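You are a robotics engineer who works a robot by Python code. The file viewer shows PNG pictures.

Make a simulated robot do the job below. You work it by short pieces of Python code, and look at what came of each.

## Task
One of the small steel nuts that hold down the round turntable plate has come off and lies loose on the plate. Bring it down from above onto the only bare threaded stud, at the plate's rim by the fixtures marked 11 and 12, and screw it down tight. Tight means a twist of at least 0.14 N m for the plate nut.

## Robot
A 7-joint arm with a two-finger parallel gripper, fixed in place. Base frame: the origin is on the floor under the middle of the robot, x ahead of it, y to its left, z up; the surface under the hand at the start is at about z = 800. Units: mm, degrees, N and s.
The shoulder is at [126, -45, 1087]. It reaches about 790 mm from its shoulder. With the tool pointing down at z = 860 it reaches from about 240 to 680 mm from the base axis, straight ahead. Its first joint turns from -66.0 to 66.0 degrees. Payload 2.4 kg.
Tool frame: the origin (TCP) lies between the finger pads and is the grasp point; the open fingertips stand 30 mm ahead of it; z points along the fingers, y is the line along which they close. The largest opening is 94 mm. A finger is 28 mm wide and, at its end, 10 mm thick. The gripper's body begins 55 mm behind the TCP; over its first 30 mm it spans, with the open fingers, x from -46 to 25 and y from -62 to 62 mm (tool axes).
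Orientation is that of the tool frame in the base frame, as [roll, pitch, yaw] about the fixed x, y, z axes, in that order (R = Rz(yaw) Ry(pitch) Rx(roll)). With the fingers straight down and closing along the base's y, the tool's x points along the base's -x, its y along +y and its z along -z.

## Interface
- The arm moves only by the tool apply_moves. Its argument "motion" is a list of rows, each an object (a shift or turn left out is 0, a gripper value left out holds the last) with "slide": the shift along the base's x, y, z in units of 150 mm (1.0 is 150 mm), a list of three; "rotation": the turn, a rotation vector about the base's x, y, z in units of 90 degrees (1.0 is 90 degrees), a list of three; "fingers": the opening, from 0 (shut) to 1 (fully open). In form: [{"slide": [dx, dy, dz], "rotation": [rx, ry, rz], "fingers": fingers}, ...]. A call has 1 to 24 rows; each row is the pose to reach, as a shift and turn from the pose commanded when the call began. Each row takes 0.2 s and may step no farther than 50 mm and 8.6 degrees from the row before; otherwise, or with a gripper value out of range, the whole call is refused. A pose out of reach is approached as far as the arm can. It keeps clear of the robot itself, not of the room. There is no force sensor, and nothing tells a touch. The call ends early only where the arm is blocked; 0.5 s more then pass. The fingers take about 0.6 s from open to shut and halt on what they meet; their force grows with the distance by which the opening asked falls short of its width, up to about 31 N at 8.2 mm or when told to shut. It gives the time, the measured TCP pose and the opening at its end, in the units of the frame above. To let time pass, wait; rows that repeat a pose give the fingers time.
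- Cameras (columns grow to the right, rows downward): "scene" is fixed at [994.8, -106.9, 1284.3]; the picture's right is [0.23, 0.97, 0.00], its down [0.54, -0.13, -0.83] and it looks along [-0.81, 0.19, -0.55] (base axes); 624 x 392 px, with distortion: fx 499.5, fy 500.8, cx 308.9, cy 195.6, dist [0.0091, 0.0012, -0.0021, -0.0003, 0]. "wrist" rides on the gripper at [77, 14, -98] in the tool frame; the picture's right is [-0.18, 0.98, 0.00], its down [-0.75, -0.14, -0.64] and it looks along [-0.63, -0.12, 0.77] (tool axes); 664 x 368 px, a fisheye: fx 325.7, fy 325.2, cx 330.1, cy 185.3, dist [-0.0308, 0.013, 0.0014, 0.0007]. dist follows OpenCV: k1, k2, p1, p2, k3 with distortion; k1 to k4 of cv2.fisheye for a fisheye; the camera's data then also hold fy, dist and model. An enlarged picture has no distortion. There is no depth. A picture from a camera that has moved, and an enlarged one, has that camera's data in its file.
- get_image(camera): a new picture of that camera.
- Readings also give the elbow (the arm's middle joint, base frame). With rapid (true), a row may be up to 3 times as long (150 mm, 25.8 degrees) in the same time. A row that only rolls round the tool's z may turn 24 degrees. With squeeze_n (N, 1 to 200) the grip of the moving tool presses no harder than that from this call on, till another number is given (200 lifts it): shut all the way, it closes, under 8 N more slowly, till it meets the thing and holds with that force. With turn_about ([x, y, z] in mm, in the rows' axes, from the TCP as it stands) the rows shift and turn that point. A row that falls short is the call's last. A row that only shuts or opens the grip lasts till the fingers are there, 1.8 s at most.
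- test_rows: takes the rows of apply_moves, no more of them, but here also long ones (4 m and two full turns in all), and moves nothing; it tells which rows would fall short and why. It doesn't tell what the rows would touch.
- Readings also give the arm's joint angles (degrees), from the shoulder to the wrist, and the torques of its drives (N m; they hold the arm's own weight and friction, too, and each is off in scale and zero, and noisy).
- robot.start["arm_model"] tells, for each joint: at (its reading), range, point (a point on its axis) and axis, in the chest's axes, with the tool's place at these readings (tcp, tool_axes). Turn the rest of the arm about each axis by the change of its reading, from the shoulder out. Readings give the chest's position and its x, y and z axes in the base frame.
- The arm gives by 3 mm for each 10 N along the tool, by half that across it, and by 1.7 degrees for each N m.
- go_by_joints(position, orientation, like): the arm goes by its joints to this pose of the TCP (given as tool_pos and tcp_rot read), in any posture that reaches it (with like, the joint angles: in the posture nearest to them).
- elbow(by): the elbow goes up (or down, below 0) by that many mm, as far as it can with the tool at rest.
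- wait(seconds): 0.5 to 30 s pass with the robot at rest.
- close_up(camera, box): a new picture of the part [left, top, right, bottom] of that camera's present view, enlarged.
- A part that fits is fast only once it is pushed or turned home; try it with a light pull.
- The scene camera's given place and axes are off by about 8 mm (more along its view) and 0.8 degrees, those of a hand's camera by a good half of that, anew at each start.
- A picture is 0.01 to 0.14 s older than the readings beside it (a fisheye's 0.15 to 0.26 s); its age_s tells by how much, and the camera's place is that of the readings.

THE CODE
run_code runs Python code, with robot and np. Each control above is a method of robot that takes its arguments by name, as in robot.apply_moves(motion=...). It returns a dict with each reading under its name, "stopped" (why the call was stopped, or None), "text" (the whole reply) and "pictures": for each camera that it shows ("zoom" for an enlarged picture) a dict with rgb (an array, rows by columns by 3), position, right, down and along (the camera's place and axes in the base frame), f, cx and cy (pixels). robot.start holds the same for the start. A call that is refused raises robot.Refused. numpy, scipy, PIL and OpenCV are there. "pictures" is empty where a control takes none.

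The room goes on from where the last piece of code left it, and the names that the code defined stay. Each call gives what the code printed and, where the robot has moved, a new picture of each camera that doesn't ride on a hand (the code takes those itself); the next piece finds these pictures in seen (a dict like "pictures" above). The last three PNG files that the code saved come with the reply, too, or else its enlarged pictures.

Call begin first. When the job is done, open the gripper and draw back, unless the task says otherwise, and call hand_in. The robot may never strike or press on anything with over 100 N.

Request:
begin()

```text
The code runs in /workdir/runs/start0.
clock: 0.0
tool_pos: [400.1, 82.4, 1037.8]
tcp_rot: [180.0, 0.0, -179.9]
width: 94.0
joint angles: [19.6, -44.4, 12.1, 120.7, 0.0, 47.3, 24.9]
joint torques: [0.1, 0.04, -4.9, -3.33, 0.0, -0.03, 0.03]
elbow: [204.8, -8.5, 1401.4]
chest position: [-0.2, -0.4, 1120.2]
chest axes: [[1.0, -0.0002, 0.0], [0.0002, 1.0, 0.0], [0.0, 0.0, 1.0]]
at 0 s; pictures: scene
```

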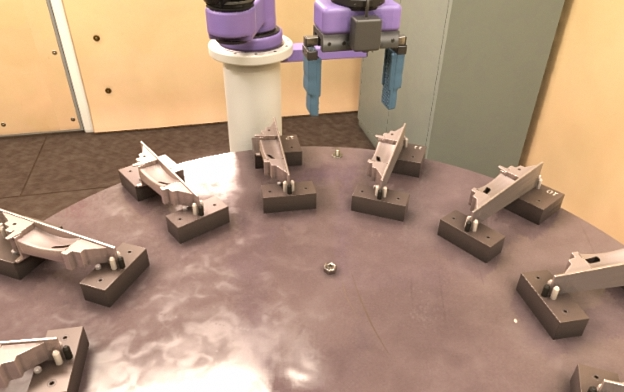

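```python
from PIL import Image
print(robot.start.keys())
print({k:v for k,v in robot.start.items() if k not in('pictures',)})
def save(p,name,scale=1):
    im=Image.fromarray(p['rgb'])
    if scale!=1: im=im.resize((int(im.width*scale),int(im.height*scale)),Image.LANCZOS)
    im.save(name)
def meta(p): return {k:v for k,v in p.items() if k!='rgb'}
r=robot.get_image(camera='wrist'); w0=r['pictures']['wrist']; print(meta(w0)); save(w0,'w.png',2)
r=robot.close_up(camera='scene',box=[280,235,380,300]); z=r['pictures']['zoom']; print(meta(z), z['rgb'].shape); save(z,'z1.png'); zn=z
r=robot.close_up(camera='scene',box=[285,120,390,185]); z=r['pictures']['zoom']; print(meta(z)); save(z,'z2.png'); zs=z
print(r['text'])
```

```text
dict_keys(['stopped', 'text', 'clock', 'tool_pos', 'tcp_rot', 'width', 'joint angles', 'joint torques', 'elbow', 'chest position', 'chest axes', 'pictures', 'arm_model'])
{'stopped': None, 'text': 'clock: 0.0\ntool_pos: [400.1, 82.4, 1037.8]\ntcp_rot: [180.0, 0.0, -179.9]\nwidth: 94.0\njoint angles: [19.6, -44.4, 12.1, 120.7, 0.0, 47.3, 24.9]\njoint torques: [0.1, 0.04, -4.9, -3.33, 0.0, -0.03, 0.03]\nelbow: [204.8, -8.5, 1401.4]\nchest position: [-0.2, -0.4, 1120.2]\nchest axes: [[1.0, -0.0002, 0.0], [0.0002, 1.0, 0.0], [0.0, 0.0, 1.0]]', 'clock': 0.0, 'tool_pos': [400.1, 82.4, 1037.8], 'tcp_rot': [180.0, 0.0, -179.9], 'width': 94.0, 'joint angles': [19.6, -44.4, 12.1, 120.7, 0.0, 47.3, 24.9], 'joint torques': [0.1, 0.04, -4.9, -3.33, 0.0, -0.03, 0.03], 'elbow': [204.8, -8.5, 1401.4], 'chest position': [-0.2, -0.4, 1120.2], 'chest axes': [[1.0, -0.0002, 0.0], [0.0002, 1.0, 0.0], [0.0, 0.0, 1.0]], 'arm_model': {'at': [19.58, -44.43, 12.08, 120.66, 0.0, 47.26, 24.86], 'range': [[-64.0, 64.0], [-129.0, 129.0], [-84.0, 118.0], [2.0, 147.0], [-164.0, 164.0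], [-115.0, 115.0], [-172.0, 172.0]], 'point': [[0.0, 0.0, -113.0], [126.3, -44.9, -33.0], [126.3, -44.9, 0.0], [205.1, -8.4, 279.2], [278.7, 25.7, 240.3], [400.5, 82.1, 116.2], [400.5, 82.1, 53.2]], 'axis': [[0.0, 0.0, -1.0], [0.0, 0.0, -1.0], [-0.4203, 0.9074, 0.0], [-0.4203, 0.9074, 0.0], [0.6664, 0.3087, -0.6787], [-0.4203, 0.9074, 0.0], [-0.0001, -0.0001, -1.0]], 'slides': [False, False, False, False, False, False, False], 'tcp': [400.5, 82.1, -81.8], 'tool_axes': [[-1.0, 0.0001, 0.0001], [0.0001, 1.0, -0.0001], [-0.0001, -0.0001, -1.0]]}}
{'position': array([ 323.3,   96.4, 1136.1]), 'right': array([ 0.1843,  0.9829, -0.0012]), 'down': array([ 0.7534, -0.1405,  0.6424]), 'along': array([ 0.6313, -0.1193, -0.7663]), 'f': 325.7, 'cx': 330.1, 'cy': 185.3, 'fy': 325.2, 'dist': array([-0.0308,  0.013 ,  0.0014,  0.0007]), 'model': 'fisheye', 'age_s': 0.244}
{'position': array([ 994.8, -106.9, 1284.3]), 'right': array([0.23  , 0.9732, 0.    ]), 'down': array([ 0.5393, -0.1274, -0.8324]), 'along': array([-0.8101,  0.1914, -0.5542]), 'f': 2990.1, 'cx': 185.6, 'cy': -235.7, 'age_s': 0.02} (388, 624, 3)
{'position': array([ 994.8, -106.9, 1284.3]), 'right': array([0.23  , 0.9732, 0.    ]), 'down': array([ 0.5393, -0.1274, -0.8324]), 'along': array([-0.8101,  0.1914, -0.5542]), 'f': 2969.3, 'cx': 142.0, 'cy': 449.3, 'age_s': 0.02}
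5.94 times; it has an f, cx and cy of its own
at 0 s; pictures: w.png, z1.png, z2.png
```

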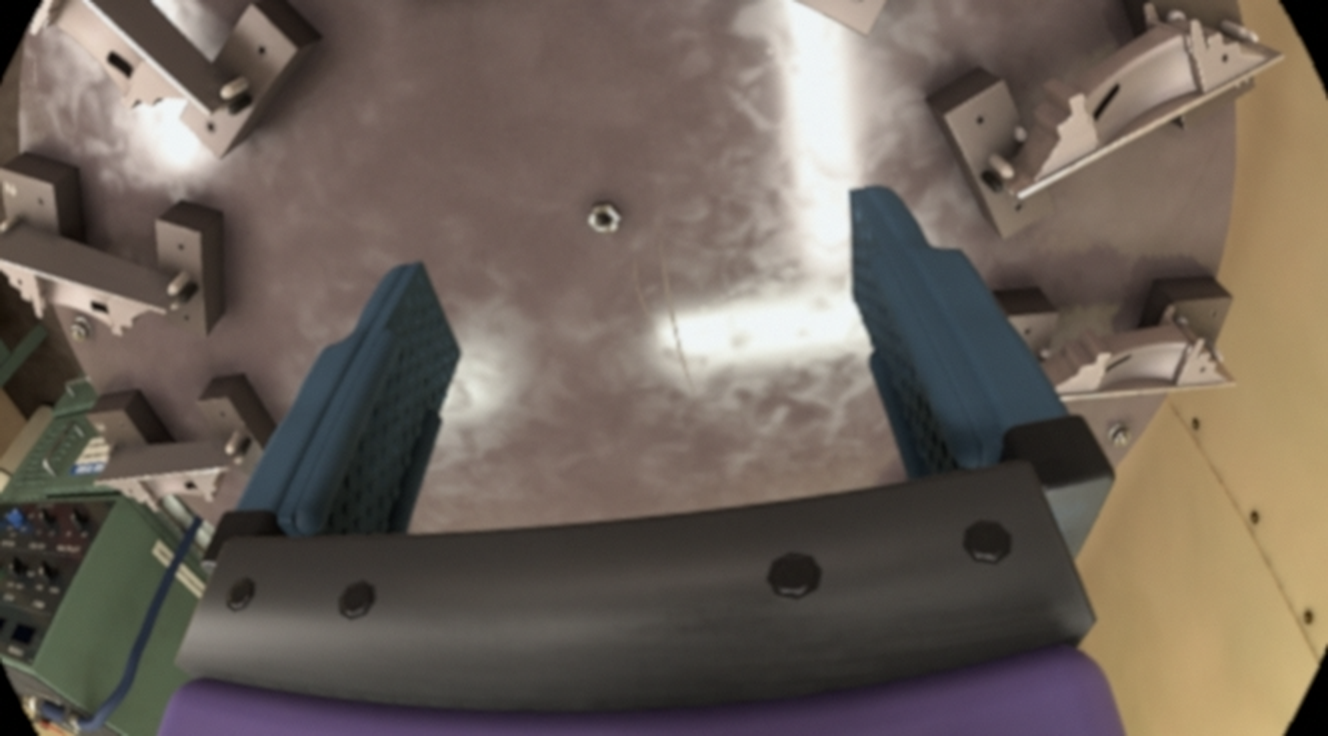

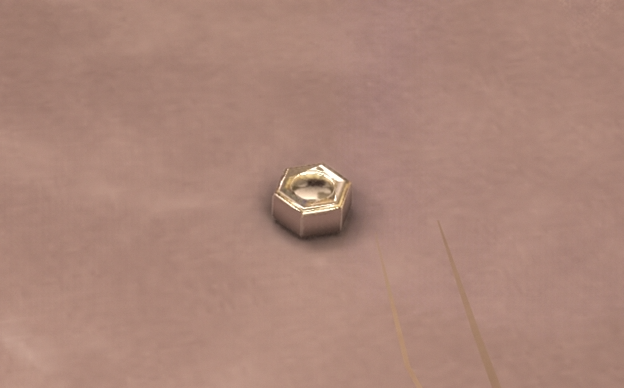

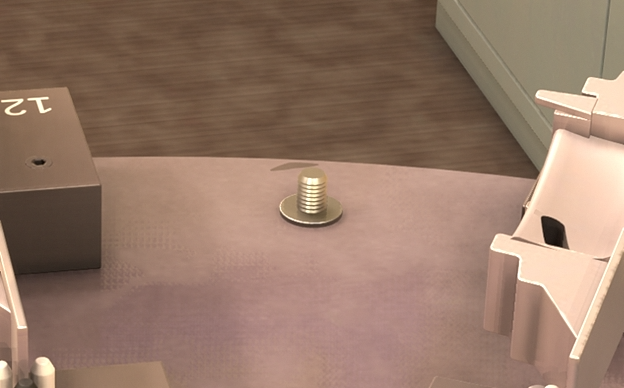

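```python
import cv2
def ray(p,u,v):
    if 'dist' in p and p.get('model')=='fisheye':
        K=np.array([[p['f'],0,p['cx']],[0,p['fy'],p['cy']],[0,0,1]])
        q=cv2.fisheye.undistortPoints(np.array([[[u,v]]],float),K,np.array(p['dist'],float))[0,0]
    elif 'dist' in p:
        K=np.array([[p['f'],0,p['cx']],[0,p['fy'],p['cy']],[0,0,1]])
        q=cv2.undistortPoints(np.array([[[u,v]]],float),K,np.array(p['dist'],float))[0,0]
    else:
        q=[(u-p['cx'])/p['f'],(v-p['cy'])/p['f']]
    d=np.array(p['right'])*q[0]+np.array(p['down'])*q[1]+np.array(p['along'])
    return np.array(p['position'],float),d/np.linalg.norm(d)
def proj(p,X):
    d=np.array(X,float)-p['position']
    c=np.array([d@p['right'],d@p['down'],d@p['along']])
    if p.get('model')=='fisheye':
        K=np.array([[p['f'],0,p['cx']],[0,p['fy'],p['cy']],[0,0,1]])
        return cv2.fisheye.distortPoints(np.array([[c[:2]/c[2]]]),K,np.array(p['dist'],float))[0,0]
    if 'dist' in p:
        K=np.array([[p['f'],0,p['cx']],[0,p['fy'],p['cy']],[0,0,1]])
        return cv2.projectPoints(c[None],np.zeros(3),np.zeros(3),K,np.array(p['dist'],float))[0][0,0]
    return np.array([p['cx']+p['f']*c[0]/c[2],p['cy']+p['f']*c[1]/c[2]])
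def tri(rays):
    A=np.zeros((3,3));b=np.zeros(3)
    for o,d in rays:
        M=np.eye(3)-np.outer(d,d);A+=M;b+=M@o
    X=np.linalg.solve(A,b)
    return X,[float(np.linalg.norm(np.cross(X-o,d))) for o,d in rays]
def onz(r,z):
    o,d=r; return o+d*(z-o[2])/d[2]
print(tri([ray(zn,312,190),ray(w0,302,108.5)]))
for z in (790,800,810): print(z,onz(ray(zn,312,190),z),onz(ray(w0,302,108.5),z),onz(ray(zs,311,209),z))
r=robot.close_up(camera='wrist',box=[262,85,342,130]); z=r['pictures']['zoom']; print(meta(z)); save(z,'z1.png')
r=robot.close_up(camera='scene',box=[230,90,450,230]); z=r['pictures']['zoom']; print(meta(z)); save(z,'z2.png',1.5)
```

```text
(array([479.5133623 ,  40.11597766, 806.99326718]), [5.4350436213118645, 5.435043621311872])
790 [463.10755915  50.64058415 790.        ] [485.88777774  31.7464304  790.        ] [141.25639504 154.14277907 790.        ]
800 [473.86403175  47.45343901 800.        ] [481.19006674  33.61449078 800.        ] [158.52411919 148.86171941 800.        ]
810 [484.62050436  44.26629387 810.        ] [476.49235574  35.48255115 810.        ] [175.79184335 143.58065975 810.        ]
{'position': array([ 323.3,   96.4, 1136.1]), 'right': array([ 0.1843,  0.9829, -0.0012]), 'down': array([ 0.7534, -0.1405,  0.6424]), 'along': array([ 0.6313, -0.1193, -0.7663]), 'f': 2477.0, 'cx': 557.6, 'cy': 947.2, 'age_s': 0.244}
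{'position': array([ 994.8, -106.9, 1284.3]), 'right': array([0.23  , 0.9732, 0.    ]), 'down': array([ 0.5393, -0.1274, -0.8324]), 'along': array([-0.8101,  0.1914, -0.5542]), 'f': 1390.5, 'cx': 225.3, 'cy': 292.6, 'age_s': 0.02}
at 0 s; pictures: z1.png, z2.png
```

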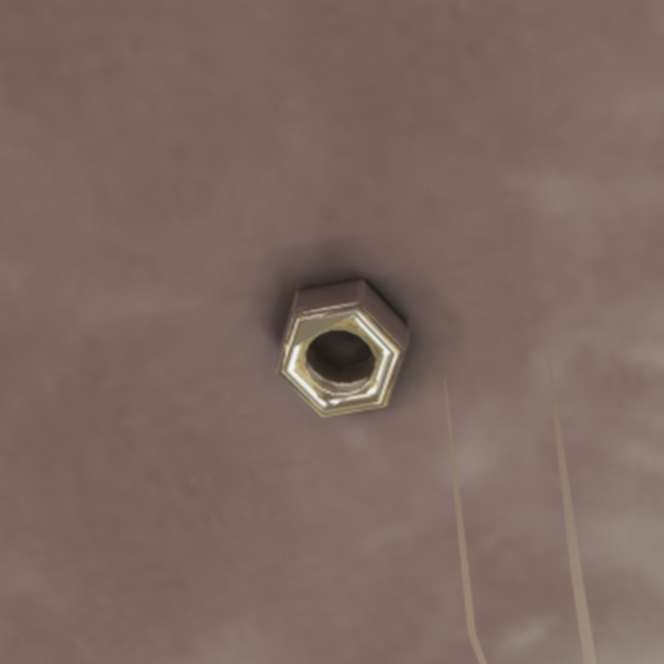

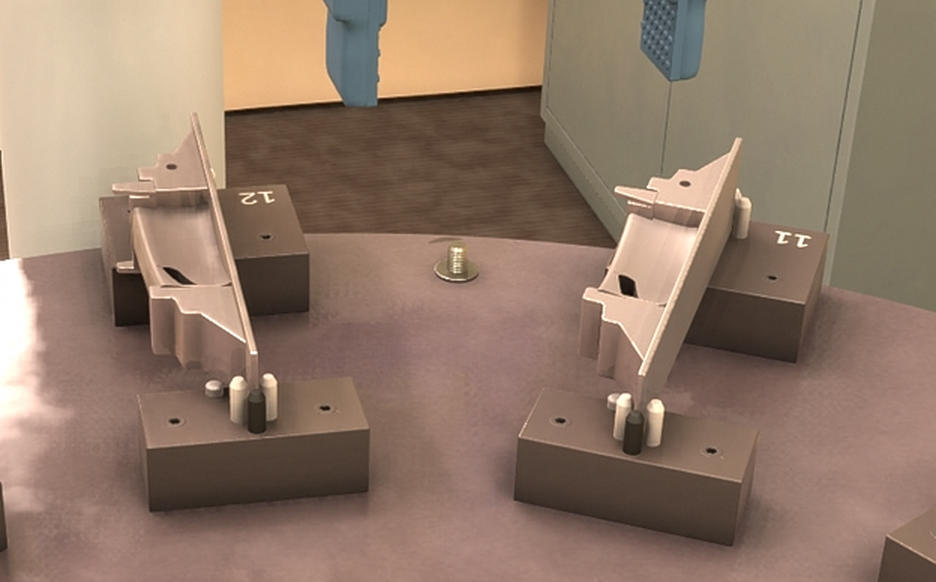

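```python
from scipy.spatial.transform import Rotation as Rot
def Rrpy(rpy): return Rot.from_euler('xyz',rpy,degrees=True)
def Rdown(yaw): # yaw=0: start orientation; positive = CCW seen from above
    return Rot.from_euler('z',yaw,degrees=True)*Rot.from_matrix(np.diag([-1.,1,-1]))
S={'P':np.array(robot.start['tool_pos'],float),'R':Rrpy(robot.start['tcp_rot']),'g':1.0,'last':robot.start}
def rows_to(P,R,step=40,astep=8,g=None,P0=None,R0=None):
    P0=S['P'];R0=S['R']
    dP=np.array(P,float)-P0; rv=(R*R0.inv()).as_rotvec(degrees=True)
    n=max(1,int(np.ceil(max(np.linalg.norm(dP)/step,np.linalg.norm(rv)/astep))))
    return dP,rv,n
def show(r):
    print('t',r['clock'],'pos',r['tool_pos'],'rot',r['tcp_rot'],'w',r['width'],'q',r['joint angles'],'tq',r['joint torques'],'stop',r['stopped'])
def move(P=None,R=None,g=None,step=40,astep=8,quiet=False,**kw):
    P=S['P'] if P is None else np.array(P,float); R=S['R'] if R is None else R
    while True:
        dP,rv,n=rows_to(P,R,step,astep)
        m=min(n,24)
        rows=[]
        for i in range(1,m+1):
            row={'slide':list(dP*i/n/150),'rotation':list(rv*i/n/90)}
            if g is not None: row['fingers']=g
            rows.append(row)
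        r=robot.apply_moves(motion=rows,**kw)
        S['P']=S['P']+dP*m/n; S['R']=Rot.from_rotvec(rv*m/n,degrees=True)*S['R']; S['last']=r
        if g is not None: S['g']=g
        if r['stopped'] or m==n: break
    if not quiet or r['stopped']: show(r)
    if r['stopped']: print(r['text'])
    return r
def test(poses):
    rows=[{'slide':list((np.array(P)-S['P'])/150),'rotation':list((R*S['R'].inv()).as_rotvec(degrees=True)/90)} for P,R in poses]
    return robot.test_rows(motion=rows)
r=test([([160,150,1000],Rdown(0)),([160,150,835],Rdown(0))]); print(r['text'])
r=test([([160,150,1000],Rdown(0)),([160,150,835],Rdown(0)),([160,150,835],Rdown(90)),([160,150,835],Rdown(170))]); print(r['text'])
r=test([([160,150,1000],Rdown(0)),([160,150,835],Rdown(0)),([160,150,835],Rdown(-90)),([160,150,835],Rdown(-170))]); print(r['text'])
print(r.keys())
```

```text
every row is in reach
every row is in reach
every row is in reach
dict_keys(['stopped', 'text', 'every row is in reach', 'pictures'])
at 0 s; pictures: scene
```

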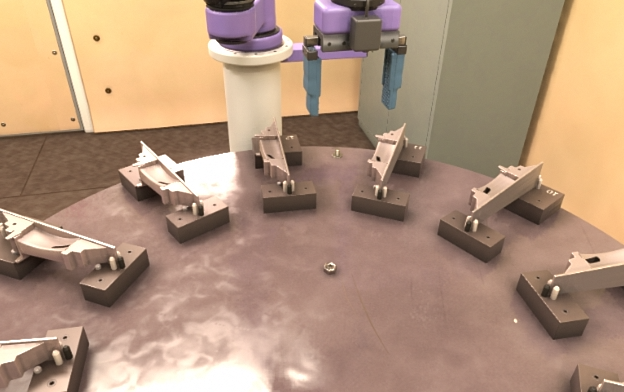

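```python
def pose_of(r): return np.array(r['tool_pos'],float),Rrpy(r['tcp_rot'])
def wzoom(X,half=35,cam='wrist'):
    r=robot.get_image(camera=cam); p=r['pictures'][cam]
    u,v=proj(p,X); H,W=p['rgb'].shape[:2]
    u=min(max(u,half),W-half); v=min(max(v,half),H-half)
    r2=robot.close_up(camera=cam,box=[int(u-half),int(v-half),int(u-half)+2*half,int(v-half)+2*half])
    z=r2['pictures']['zoom']; z['tool']=pose_of(S['last']); z['full']=p
    return z
def montage(ims,name,cols=3,size=None):
    ims=[Image.fromarray(i['rgb'] if isinstance(i,dict) else i) for i in ims]
    if size: ims=[i.resize((size,int(size*i.height/i.width)),Image.LANCZOS) for i in ims]
    w=max(i.width for i in ims);h=max(i.height for i in ims)
    rows=(len(ims)+cols-1)//cols
    M=Image.new('RGB',(w*min(cols,len(ims)),h*rows))
    for k,i in enumerate(ims): M.paste(i,((k%cols)*w,(k//cols)*h))
    M.save(name)
N=np.array([480,36,807.])
views=[]
for yaw in (0,60,-60):
    move([480,36,930],Rdown(yaw)); r=robot.wait(seconds=0.6); S['last']=r; show(r)
    views.append(wzoom(N))
montage(views,'m.png'); save(views[0]['full'],'w.png',2)
print([meta(v) for v in views][0].keys())
```

```text
t 1.4 pos [483.2, 35.7, 928.4] rot [180.0, 0.0, -179.9] w 94.0 q [22.7, -36.5, 37.3, 108.7, 0.0, 34.0, 13.8] tq [0.2, -0.28, -7.42, -2.42, -0.1, -0.14, 0.05] stop None
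t 2.0 pos [482.8, 36.0, 928.6] rot [180.0, 0.0, -179.9] w 94.0 q [22.7, -36.6, 37.3, 108.8, 0.0, 34.0, 13.9] tq [0.01, 0.1, -7.2, -2.78, 0.0, -0.03, 0.02] stop None
t 4.0 pos [479.8, 36.1, 930.2] rot [179.9, -0.1, -120.2] w 94.0 q [27.5, -42.5, 37.8, 107.3, 0.0, 34.9, -44.7] tq [0.28, -0.12, -7.07, -3.01, -0.04, 0.0, 0.0] stop None
t 4.6 pos [479.8, 36.0, 930.2] rot [179.9, -0.1, -120.2] w 94.0 q [27.4, -42.5, 37.8, 107.3, 0.0, 34.9, -44.8] tq [0.04, 0.19, -7.21, -2.64, 0.0, -0.02, 0.05] stop None
t 8.0 pos [480.0, 36.4, 930.7] rot [-179.8, 0.0, 119.9] w 94.0 q [16.2, -28.0, 35.9, 111.3, -0.1, 32.9, 72.0] tq [0.36, 0.17, -7.2, -2.34, -0.04, -0.1, -0.03] stop None
t 8.6 pos [479.8, 36.0, 930.7] rot [-179.9, 0.0, 120.0] w 94.0 q [16.2, -28.0, 35.8, 111.4, -0.1, 32.9, 71.8] tq [0.06, 0.13, -6.98, -2.72, 0.0, -0.04, -0.03] stop None
dict_keys(['position', 'right', 'down', 'along', 'f', 'cx', 'cy', 'age_s', 'tool', 'full'])
at 9 s; pictures: scene, m.png, w.png
```

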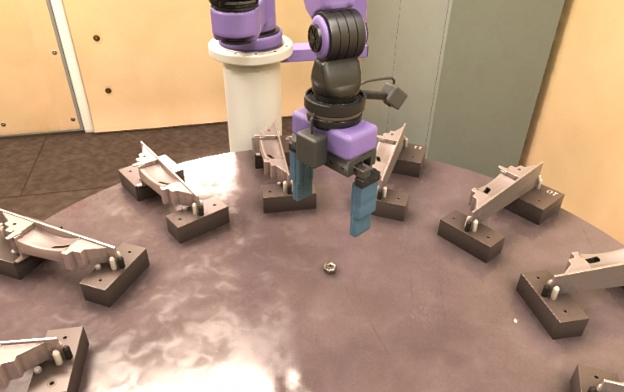

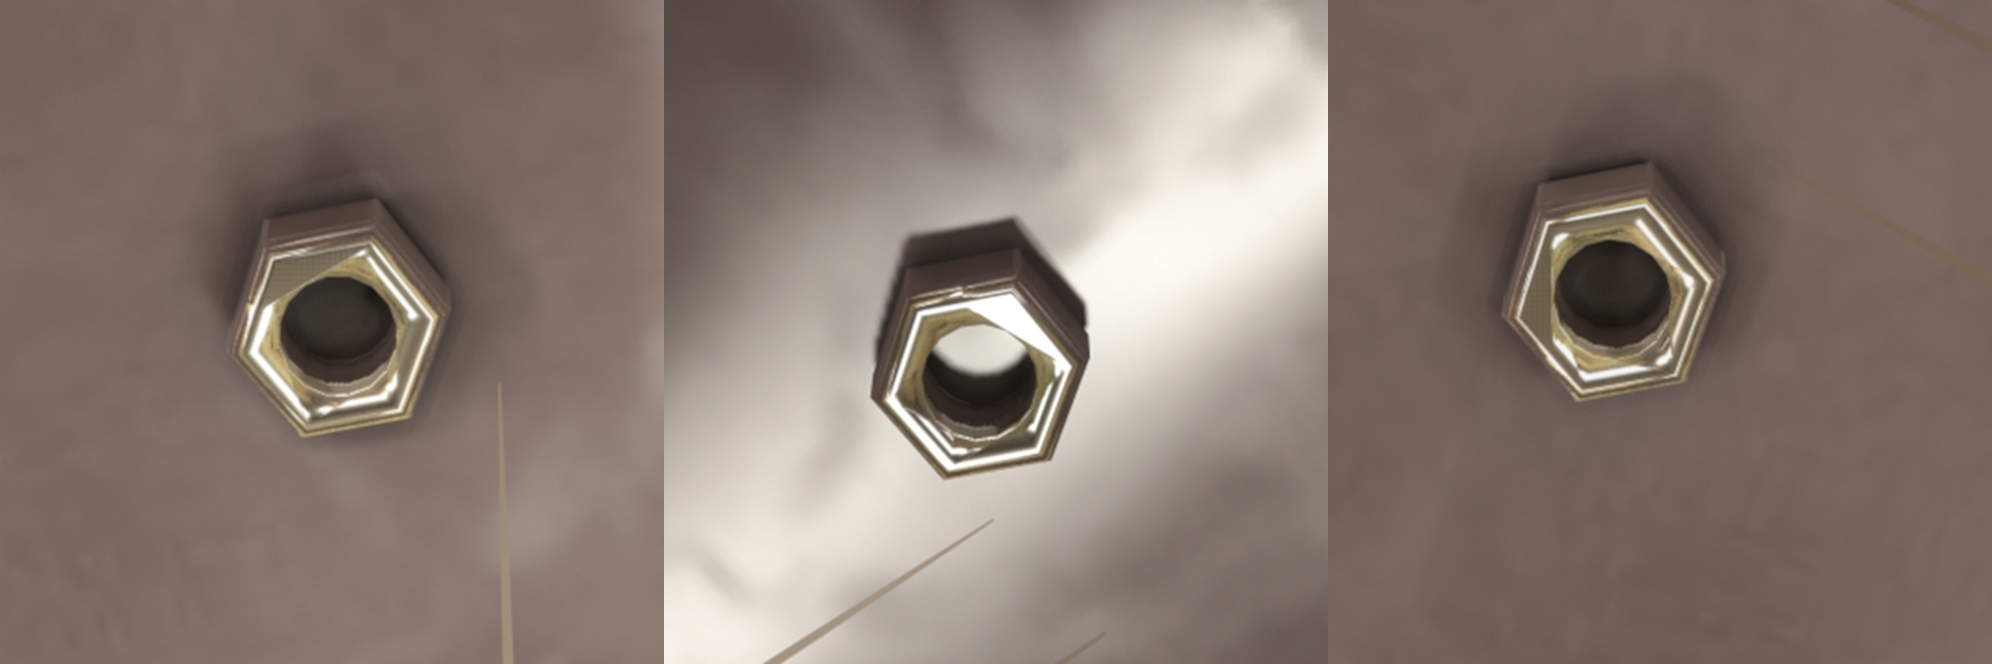

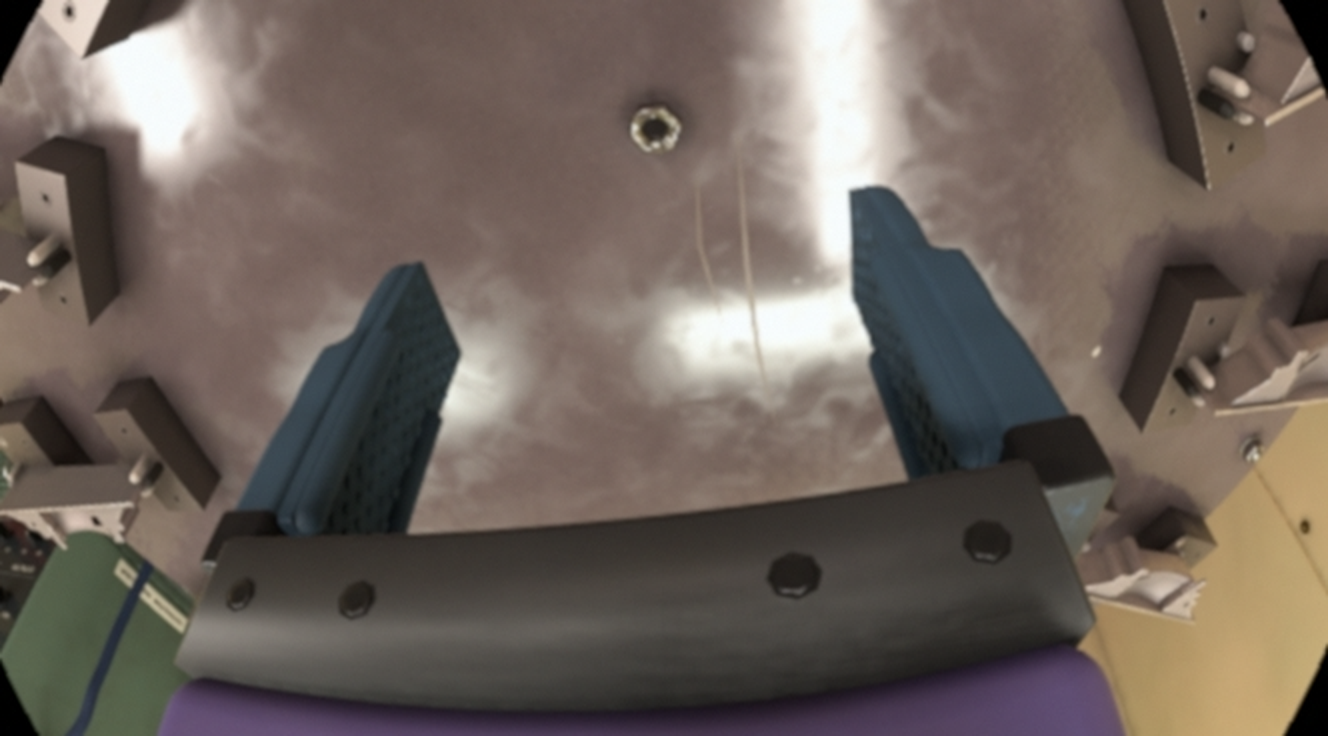

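```python
for P,yaw in (([480,36,870],-90),([480,36,870],0),([480,36,870],90),([480,36,870],150),([440,36,880],30),([480,80,880],-30)):
    move(P,Rdown(yaw),step=25,quiet=True); r=robot.wait(seconds=0.6); S['last']=r; show(r)
    views.append(wzoom(N))
montage(views[3:6],'m.png'); montage(views[6:9],'m2.png')
```

```text
t 10.4 pos [481.6, 36.5, 873.2] rot [179.8, 0.0, 89.8] w 94.0 q [12.2, -22.8, 45.3, 111.7, -0.4, 22.8, 101.1] tq [0.33, 0.18, -7.37, -2.3, 0.0, -0.06, -0.03] stop None
t 13.8 pos [481.7, 35.9, 872.8] rot [-180.0, 0.0, 180.0] w 94.0 q [23.7, -37.7, 46.7, 108.1, -0.2, 25.1, 14.2] tq [-0.11, 0.29, -7.58, -2.16, 0.01, -0.06, 0.03] stop None
t 17.2 pos [480.6, 36.7, 870.7] rot [180.0, 0.1, -90.2] w 94.0 q [30.2, -46.0, 47.8, 105.1, 0.1, 27.1, -74.2] tq [0.04, 0.28, -7.8, -2.28, -0.01, -0.06, 0.03] stop None
t 19.7 pos [480.2, 34.8, 871.1] rot [180.0, -0.1, -30.2] w 94.0 q [34.0, -50.7, 48.6, 103.4, -0.1, 28.2, -133.1] tq [-0.14, 0.36, -7.68, -2.64, 0.0, -0.01, 0.02] stop None
t 23.9 pos [441.8, 34.8, 880.5] rot [-179.9, 0.0, -150.0] w 94.0 q [26.5, -43.2, 41.7, 117.2, 0.0, 21.1, -13.4] tq [0.08, 0.21, -6.84, -1.96, 0.0, -0.04, -0.01] stop None
t 26.4 pos [480.6, 78.9, 881.3] rot [-180.0, -0.1, 149.9] w 94.0 q [14.3, -32.1, 45.1, 108.4, -0.1, 26.6, 48.0] tq [0.25, 0.11, -7.53, -2.1, 0.0, -0.04, 0.0] stop None
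at 26 s; pictures: scene, m.png, m2.png
```

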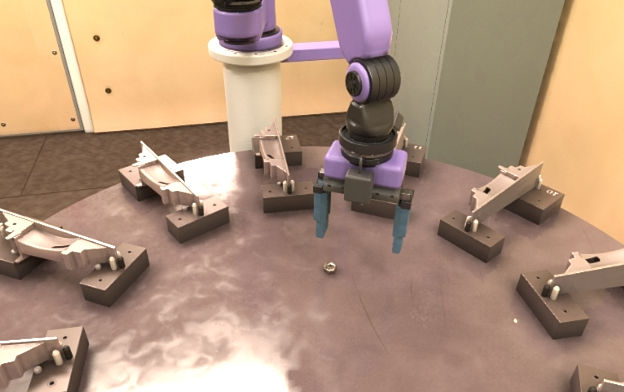

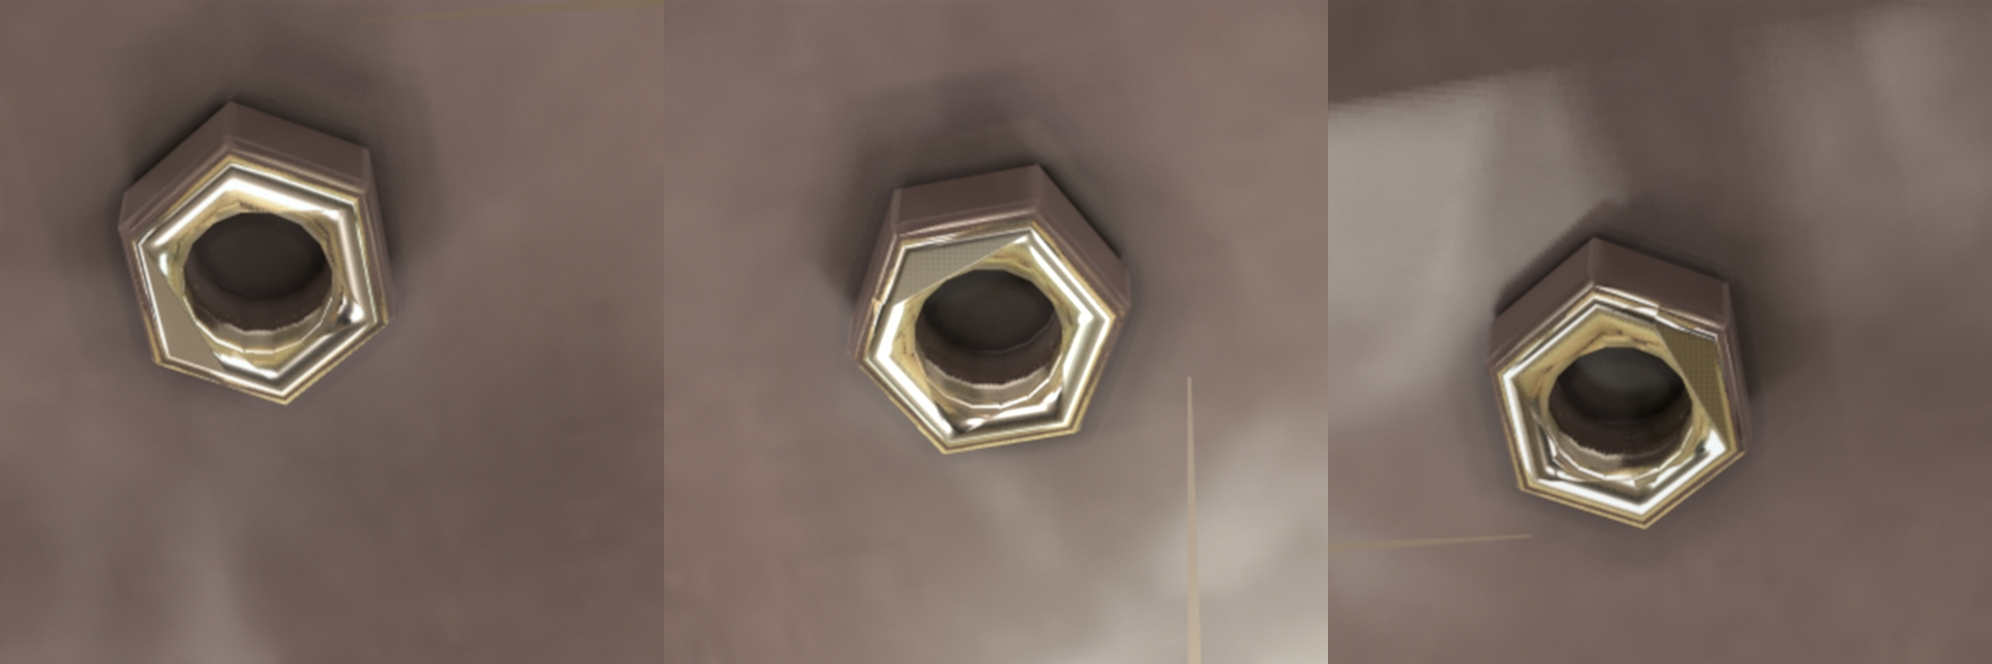

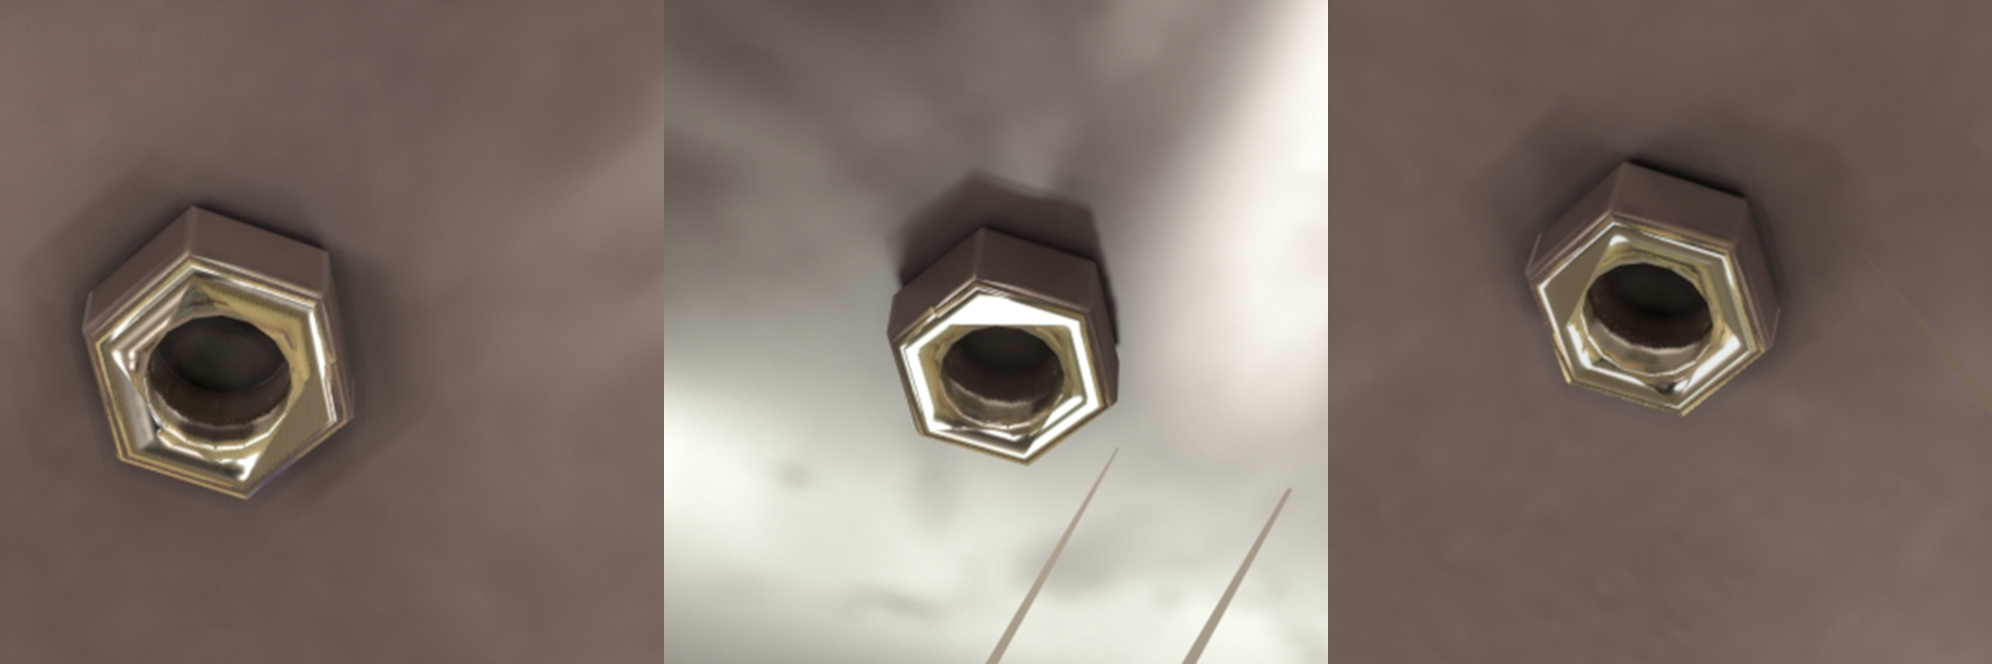

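```python
from scipy.optimize import least_squares
obs={0:(0,[(266,247),(378,228),(448,313),(411,418),(303,437),(232,352)],[(265,218),(378,197)]),
1:(664,[(905,293),(1018,277),(1087,360),(1052,460),(945,479),(873,398)],[(905,266),(1017,248)]),
2:(1328,[(1540,210),(1651,192),(1722,277),(1686,381),(1578,401),(1505,317)],[(1540,183),(1650,162)]),
3:(0,[(231,148),(367,190),(391,322),(286,405),(155,362),(123,232)],[(231,101),(369,148),(121,197)]),
4:(664,[(897,232),(1038,208),(1126,312),(1079,431),(945,454),(855,356)],[(895,189),(1038,165)]),
5:(1328,[(1594,283),(1728,326),(1745,453),(1645,529),(1519,488),(1492,366)],[(1594,238),(1728,283)]),
6:(0,[(190,252),(328,295),(350,421),(247,499),(118,458),(86,333)],[(193,206),(328,251),(89,293)]),
7:(664,[(978,277),(1094,310),(1117,403),(1027,465),(917,433),(890,336)],[(982,227),(1095,262),(893,296)]),
8:(1328,[(1611,210),(1737,245),(1771,347),(1686,415),(1566,382),(1528,275)],[(1626,162),(1746,198)])}
for v in views:
    P,R=v['tool']; print(np.round(R.inv().apply(v['position']-P),2),np.round(R.inv().apply(v['along']),4),np.round(R.inv().apply(v['right']),4),v['f'],v['cx'],v['cy'])
def corr(p,c):
    # c: 3 shift (camera axes), 3 rotvec (camera axes, deg)
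    M=np.array([p['right'],p['down'],p['along']]).T
    q=dict(p); q['position']=np.array(p['position'])+M@c[:3]
    M2=M@Rot.from_rotvec(c[3:6],degrees=True).as_matrix()
    q['right'],q['down'],q['along']=M2.T
    return q
def hexpts(cx,cy,z,a,r): 
    t=np.radians(a+60*np.arange(6)); return np.c_[cx+r*np.cos(t),cy+r*np.sin(t),np.full(6,z)]
assoc={}
for k,(off,top,bot) in obs.items():
    T=np.array([onz(ray(views[k],u-off,v),807) for u,v in top]); c=T.mean(0)
    ang=np.degrees(np.arctan2(T[:,1]-c[1],T[:,0]-c[0]))
    idx=np.round((ang-30)/60).astype(int)%6
    print(k,np.round(c,1),np.round(np.mean((ang)%60),1),np.round(np.linalg.norm(T-c,axis=1).mean(),2))
    assoc[k]=(idx,[idx[0],idx[1],idx[5]][:len(bot)])
def res(x,prior=True):
    c=x[:6]; nx,ny,zt,a,r,h=x[6:12]; out=[]
    for k,(off,top,bot) in obs.items():
        q=corr(views[k],c); T=hexpts(nx,ny,zt,a,r); B=hexpts(nx,ny,zt-h,a,r)
        for (u,v),i in zip(top,assoc[k][0]): out+=list((proj(q,T[i])-[u-off,v])/3)
        for (u,v),i in zip(bot,assoc[k][1]): out+=list((proj(q,B[i])-[u-off,v])/3)
    if prior: out+=list(c[:3]/3*2.5)+list(c[3:]/0.4*2.5)
    return np.array(out)
f=least_squares(res,np.r_[np.zeros(6),480,36,807,30,9.2,7])
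print(np.round(f.x,2), np.sqrt(np.mean(res(f.x,False)**2))*3)
print(np.round(np.sqrt(np.diag(np.linalg.inv(f.jac.T@f.jac))),2))
rr=res(f.x,False)*3;i=0
for k,(off,top,bot) in obs.items():
    n=2*(len(top)+len(bot)); print(k,np.round(rr[i:i+n].reshape(-1,2).mean(0),1),np.round(rr[i:i+n].reshape(-1,2).std(0),1)); i+=n
C=f.x[:6].copy()
```

```text
[ 77.57  16.44 -98.2 ] [-0.6305 -0.1217  0.7666] [-0.1878  0.9822  0.0014] 2477.0 357.9 1296.3
[ 76.88  13.49 -97.94] [-0.6315 -0.118   0.7663] [-1.832e-01  9.831e-01  3.000e-04] 2477.0 332.4 1278.0
[ 77.18  13.56 -98.32] [-0.632  -0.1177  0.766 ] [-1.837e-01  9.829e-01 -6.000e-04] 2477.0 324.7 1278.0
[ 77.85  13.96 -94.45] [-0.6333 -0.1191  0.7646] [-1.843e-01  9.829e-01  3.000e-04] 2477.0 348.4 951.6
[ 78.5  14.4 -95.4] [-0.6332 -0.1192  0.7647] [-1.842e-01  9.829e-01  6.000e-04] 2477.0 332.4 976.5
[ 76.48  14.73 -98.33] [-0.6305 -0.1186  0.7672] [-1.837e-01  9.829e-01  9.000e-04] 2477.0 332.4 984.8
[ 76.56  13.16 -96.37] [-0.6333 -0.1153  0.7653] [-0.1817  0.9834 -0.002 ] 2477.0 340.7 959.9
[ 75.82  16.7  -97.73] [-0.6304 -0.1168  0.7675] [-0.1834  0.983  -0.0012] 2477.0 513.3 608.5
[ 78.33  16.19 -97.26] [-0.6322 -0.1204  0.7654] [-0.1849  0.9827  0.0019] 2477.0 769.0 693.2
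0 [478.   36.6 807. ] 29.4 9.61
1 [483.   36.3 807. ] 29.6 9.74
2 [474.2  38.7 807. ] 29.7 9.66
3 [475.9  42.1 807. ] 29.3 9.7
4 [479.   35.5 807. ] 29.7 9.72
5 [483.9  40.3 807. ] 29.1 9.73
6 [483.5  44.  807. ] 29.2 9.79
7 [483.3  36.8 807. ] 29.0 9.79
8 [476.4  36.6 807. ] 29.8 9.84
[2.9400e+00 2.4000e+00 1.6000e+00 1.0000e-01 4.0000e-01 4.5000e-01
 4.7995e+02 4.0680e+01 8.1202e+02 2.9280e+01 9.5300e+00 6.8400e+00] 7.1937742093875645
[0.23 0.8  0.93 0.06 0.07 0.07 0.03 0.03 1.22 0.18 0.03 0.15]
0 [-7.9  4.1] [1.3 2. ]
1 [1. 7.] [2.1 1.5]
2 [10.8 -9.5] [1.2 1.9]
3 [-5.   4.4] [2.6 2.7]
4 [11.7 -3.2] [2.3 1.1]
5 [-9.1 -6.5] [2.3 1.3]
6 [3.7 5.8] [1.7 1.5]
7 [ -2.5 -10.1] [1.6 2.4]
8 [-1.9  7.9] [1.4 2. ]
at 26 s; pictures: none, as the robot has not moved
```

```python
for i in range(4):
    r=robot.get_image(camera='wrist'); p=r['pictures']['wrist']; print(r['text'][:300], p['position'],p['along'])
    r=robot.wait(seconds=0.5); show(r); P,R=pose_of(r); print(np.round(R.inv().apply(p['position']-P),2))
print(S['P'])
print(meta(views[8]['full']), views[8]['position'])
```

```text
taken [421.1 132.1 978.7] [ 0.4854 -0.4206 -0.7665]
t 26.9 pos [480.6, 78.9, 881.3] rot [-180.0, -0.1, 149.9] w 94.0 q [14.3, -32.1, 45.1, 108.4, -0.1, 26.6, 48.0] tq [0.13, 0.13, -7.38, -2.34, -0.01, -0.05, 0.0] stop None
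[ 78.33  16.19 -97.26]
taken [421.1 132.1 978.7] [ 0.4855 -0.4204 -0.7666]
t 27.4 pos [480.6, 79.0, 881.3] rot [-180.0, -0.1, 149.9] w 94.0 q [14.3, -32.1, 45.1, 108.4, -0.1, 26.6, 48.0] tq [0.07, 0.16, -7.37, -2.27, 0.0, -0.03, 0.02] stop None
[ 78.28  16.1  -97.26]
taken [421.1 132.1 978.7] [ 0.4855 -0.4204 -0.7666]
t 27.9 pos [480.6, 79.0, 881.3] rot [-180.0, -0.1, 149.9] w 94.0 q [14.3, -32.1, 45.1, 108.4, -0.1, 26.6, 48.0] tq [0.05, 0.14, -7.45, -2.41, -0.01, -0.07, 0.03] stop None
[ 78.28  16.1  -97.26]
taken [421.1 132.1 978.7] [ 0.4855 -0.4204 -0.7666]
t 28.4 pos [480.6, 79.0, 881.3] rot [-180.0, -0.1, 149.9] w 94.0 q [14.3, -32.1, 45.1, 108.4, -0.1, 26.6, 48.0] tq [0.14, 0.19, -7.47, -2.42, 0.01, -0.04, 0.02] stop None
[ 78.28  16.1  -97.26]
[480.  80. 880.]
{'position': array([421.1, 132.1, 978.7]), 'right': array([ 0.6528,  0.7575, -0.0022]), 'down': array([ 0.5816, -0.4993,  0.6423]), 'along': array([ 0.4854, -0.4206, -0.7665]), 'f': 325.7, 'cx': 330.1, 'cy': 185.3, 'fy': 325.2, 'dist': array([-0.0308,  0.013 ,  0.0014,  0.0007]), 'model': 'fisheye', 'age_s': 0.24} [421.1 132.1 978.7]
at 28 s; pictures: scene
```

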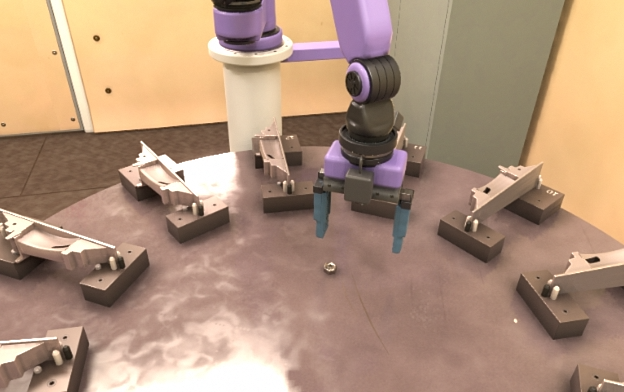

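```python
cmds=[([480,36,930],0),([480,36,930],60),([480,36,930],-60),([480,36,870],-90),([480,36,870],0),([480,36,870],90),([480,36,870],150),([440,36,880],30),([480,80,880],-30)]
camT=np.array([77.,14,-98])
Ms=[]
for v in views:
    P,R=v['tool']; Ms.append(R.inv()*Rot.from_matrix(np.array([v['right'],v['down'],v['along']]).T))
camR=Rot.concatenate(Ms).mean(); print(camR.as_matrix().T)
def at_pose(p,P,R):
    q=dict(p); q['position']=np.array(P,float)+R.apply(camT); q['right'],q['down'],q['along']=(R*camR).as_matrix().T; return q
def campose(v):
    R=Rot.from_matrix(np.array([v['right'],v['down'],v['along']]).T)*camR.inv(); return v['position']-R.apply(camT),R
for v,(P,y) in zip(views,cmds):
    Pc,Rc=campose(v); Pt,Rt=v['tool']
    print(np.round(Pt-P,1),np.round(Pc-P,1),np.round((Rt*Rdown(y).inv()).as_rotvec(degrees=True),2),np.round((Rc*Rdown(y).inv()).as_rotvec(degrees=True),2))
def fit(vs):
    def res(x,prior=True):
        c=x[:6]; nx,ny,zt,a,r,h=x[6:12]; out=[]
        for k,(off,top,bot) in obs.items():
            q=corr(vs[k],c); T=hexpts(nx,ny,zt,a,r); B=hexpts(nx,ny,zt-h,a,r)
            for (u,v),i in zip(top,assoc[k][0]): out+=list((proj(q,T[i])-[u-off,v])/3)
            for (u,v),i in zip(bot,assoc[k][1]): out+=list((proj(q,B[i])-[u-off,v])/3)
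        if prior: out+=list(c[:3]/3*1)+list(c[3:]/0.4*1)
        return np.array(out)
    f=least_squares(res,np.r_[np.zeros(6),480,36,807,30,9.2,7])
    print(np.round(f.x,2), np.sqrt(np.mean(res(f.x,False)**2))*3)
    rr=res(f.x,False)*3;i=0;L=[]
    for k,(off,top,bot) in obs.items():
        n=2*(len(top)+len(bot)); L.append(np.round(rr[i:i+n].reshape(-1,2).mean(0),1).tolist()); i+=n
    print(L); return f
print('cmd'); fc=fit([at_pose(v,P,Rdown(y)) for v,(P,y) in zip(views,cmds)])
print('tool'); fit([at_pose(v,*v['tool']) for v in views])
print('cam'); fit(views)
print('mix'); fit([at_pose(v,(np.array(P)*2+v['tool'][0]+campose(v)[0])/4,Rdown(y)) for v,(P,y) in zip(views,cmds)])
```

```text
[[-1.84102201e-01  9.82907086e-01  1.99225588e-04]
 [-7.52878767e-01 -1.40886720e-01 -6.42903177e-01]
 [-6.31886020e-01 -1.18509883e-01  7.65947430e-01]]
[ 2.8  0.  -1.4] [ 2.   2.  -1.3] [0.  0.  0.1] [-0.06  0.07 -0.12]
[-0.2  0.   0.2] [ 0.2 -0.2  0.1] [-0.04  0.14 -0.2 ] [-0.07  0.15 -0.15]
[-0.2  0.   0.7] [-0.6 -0.   1. ] [-0.05  0.09 -0.  ] [-0.03  0.05  0.02]
[1.6 0.5 3.2] [ 1.5  1.2 -0.2] [-0.  -0.2 -0.2] [-0.11 -0.17 -0.21]
[ 1.7 -0.1  2.8] [0.4 0.2 0.3] [-0.  0. -0.] [-0.04 -0.1  -0.01]
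[0.6 0.7 0.7] [-0.1  1.   0.9] [ 0.1 -0.  -0.2] [-0.01 -0.02 -0.18]
[ 0.2 -1.2  1.1] [-0.1 -0.5 -0.4] [-0.05 -0.09 -0.2 ] [-0.11  0.04 -0.06]
[ 1.8 -1.2  0.5] [1.2 1.8 0. ] [-0.09 -0.05  0.  ] [-0.06  0.1   0.04]
[ 0.6 -1.1  1.3] [0.5 1.2 0.6] [ 0.05  0.09 -0.1 ] [-0.06  0.11 -0.15]
cmd
[ 4.8400e+00  9.9000e-01  8.3000e-01 -2.5000e-01  8.0000e-02  1.2000e-01
  4.7946e+02  4.0220e+01  8.1117e+02  2.9610e+01  9.6100e+00  6.6900e+00] 6.440131552519375
[[9.1, 11.2], [-2.6, -5.1], [-6.9, -5.2], [0.7, -6.1], [-3.2, 1.5], [-9.5, 6.3], [11.6, 0.8], [3.9, -3.6], [-4.9, 1.3]]
tool
[ 7.1000e-01  4.3800e+00 -4.3600e+00 -7.7000e-01  1.5400e+00 -1.0700e+00
  4.8036e+02  3.9700e+01  8.2178e+02  3.1190e+01  9.4700e+00  6.7200e+00] 6.655615220988499
[[4.2, -3.0], [-15.2, 2.0], [10.3, 2.4], [1.7, 3.1], [-0.3, -10.7], [-9.1, 0.9], [4.9, 7.5], [7.0, -1.0], [-5.1, -2.2]]
cam
[2.8500e+00 3.7300e+00 3.2000e-01 1.5000e-01 4.1000e-01 5.0000e-01
 4.7995e+02 4.0690e+01 8.1389e+02 2.9230e+01 9.5200e+00 6.8400e+00] 7.182533146555983
[[-8.3, 4.2], [0.7, 7.2], [10.3, -9.5], [-5.0, 4.0], [12.0, -3.6], [-9.0, -6.7], [3.8, 5.7], [-2.3, -9.7], [-2.0, 8.3]]
mix
[ 3.5900e+00  1.3900e+00  1.1700e+00 -2.0000e-01  4.3000e-01 -2.0000e-02
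  4.7980e+02  4.0230e+01  8.1244e+02  2.9860e+01  9.5500e+00  6.7400e+00] 4.581155322704395
[[3.3, 5.9], [-3.7, -0.9], [0.9, -4.0], [0.4, -1.6], [1.0, -2.8], [-9.6, 2.1], [7.7, 3.5], [3.6, -4.1], [-4.9, 2.1]]
at 28 s; pictures: none, as the robot has not moved
```

```python
C=np.array([3.8,1.2,1.0,-0.2,0.3,0.0])
move([440,80,1010],Rdown(0),quiet=True)
move([165,150,1010],Rdown(0),step=30)
r=robot.wait(seconds=0.6); S['last']=r; show(r)
T=np.array([160,150,810.])
sv=[wzoom(T,half=40)]; sv[-1]['cmd']=(S['P'].copy(),S['R'])
save(sv[0]['full'],'w.png',2); save(sv[0],'z.png')
```

```text
t 32.1 pos [165.3, 150.0, 1010.1] rot [180.0, 0.5, 179.9] w 94.0 q [25.5, -103.8, 1.2, 143.1, -0.6, 35.6, 78.9] tq [0.33, 0.54, -2.87, -3.16, 0.07, 0.0, -0.03] stop None
t 32.7 pos [165.5, 149.1, 1010.2] rot [179.9, 0.2, 180.0] w 94.0 q [25.5, -103.4, 1.2, 143.0, -0.2, 35.6, 78.1] tq [0.09, 0.15, -2.92, -3.0, 0.05, -0.05, -0.04] stop None
at 33 s; pictures: scene, w.png, z.png
```

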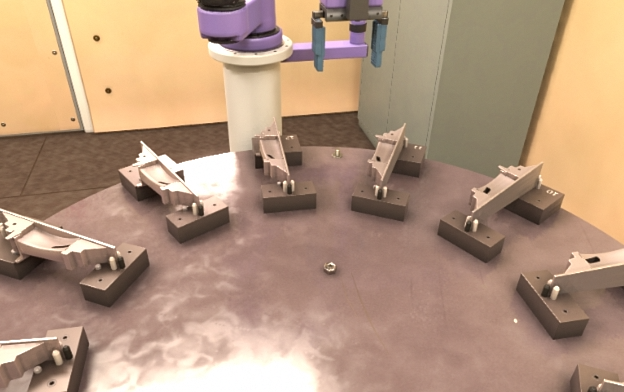

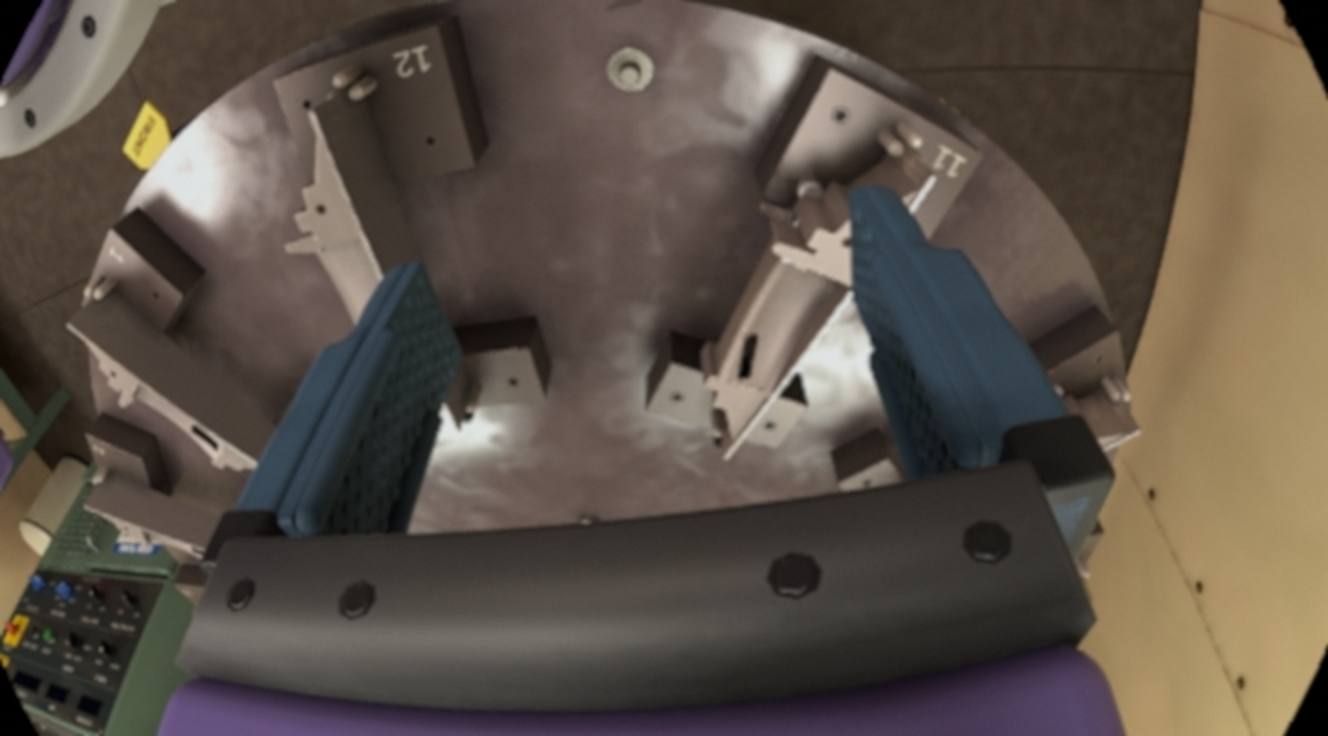

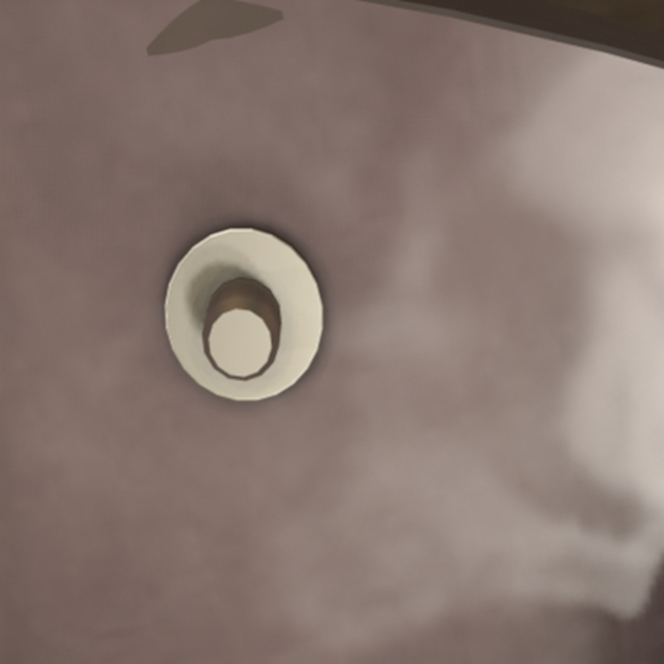

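```python
zz=dict(zs); zz.update(f=1390.5,cx=225.3,cy=292.6)
wf=corr(sv[0]['full'],C)
print(tri([ray(zz,194/1.5,115/1.5),ray(wf,155,53.5)]))
print(tri([ray(zz,739/1.5,139/1.5),ray(wf,467.5,89)]))
print(tri([ray(zz,616/1.5,190/1.5),ray(wf,773/2,247/2)]))
print(tri([ray(zs,312,173),ray(corr(sv[0],C),240,342)]))
for P,yaw in (([165,140,960],-60),([165,140,960],60),([165,140,960],140)):
    move(P,Rdown(yaw),step=25,quiet=True); r=robot.wait(seconds=0.6); S['last']=r; show(r)
    sv.append(wzoom([163,138,812],half=35)); sv[-1]['cmd']=(S['P'].copy(),S['R'])
montage(sv[1:],'m.png'); montage([s['full'] for s in sv[1:]],'m2.png',cols=2)
```

```text
(array([124.29244729,  28.0389883 , 879.73951192]), [3.2956948143305898, 3.2956948143306417])
(array([204.8934821 , 263.19533895, 876.782497  ]), [1.6329846974496944, 1.6329846974497395])
(array([231.07989573, 194.37635883, 872.27483636]), [3.032268434567074, 3.0322684345670687])
(array([162.03306615, 145.03917408, 816.08104581]), [2.5319919627319103, 2.531991962731842])
t 35.4 pos [165.8, 140.6, 960.9] rot [180.0, 0.0, 119.8] w 94.0 q [36.2, -111.5, 14.3, 142.8, -0.1, 22.8, 135.6] tq [0.06, 0.17, -4.21, -2.06, -0.03, -0.08, 0.0] stop None
t 39.3 pos [165.5, 138.5, 960.7] rot [179.8, -0.1, -120.3] w 94.0 q [33.7, -109.5, 13.4, 144.1, 0.6, 22.3, 15.4] tq [-0.02, 0.31, -3.77, -2.24, -0.02, -0.02, 0.05] stop None
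t 42.5 pos [165.7, 139.9, 960.0] rot [-179.8, 0.0, -40.2] w 94.0 q [31.9, -108.4, 13.1, 145.1, -0.2, 21.7, -63.2] tq [0.19, 0.26, -3.78, -2.04, -0.01, -0.05, 0.05] stop None
at 42 s; pictures: scene, m.png, m2.png
```

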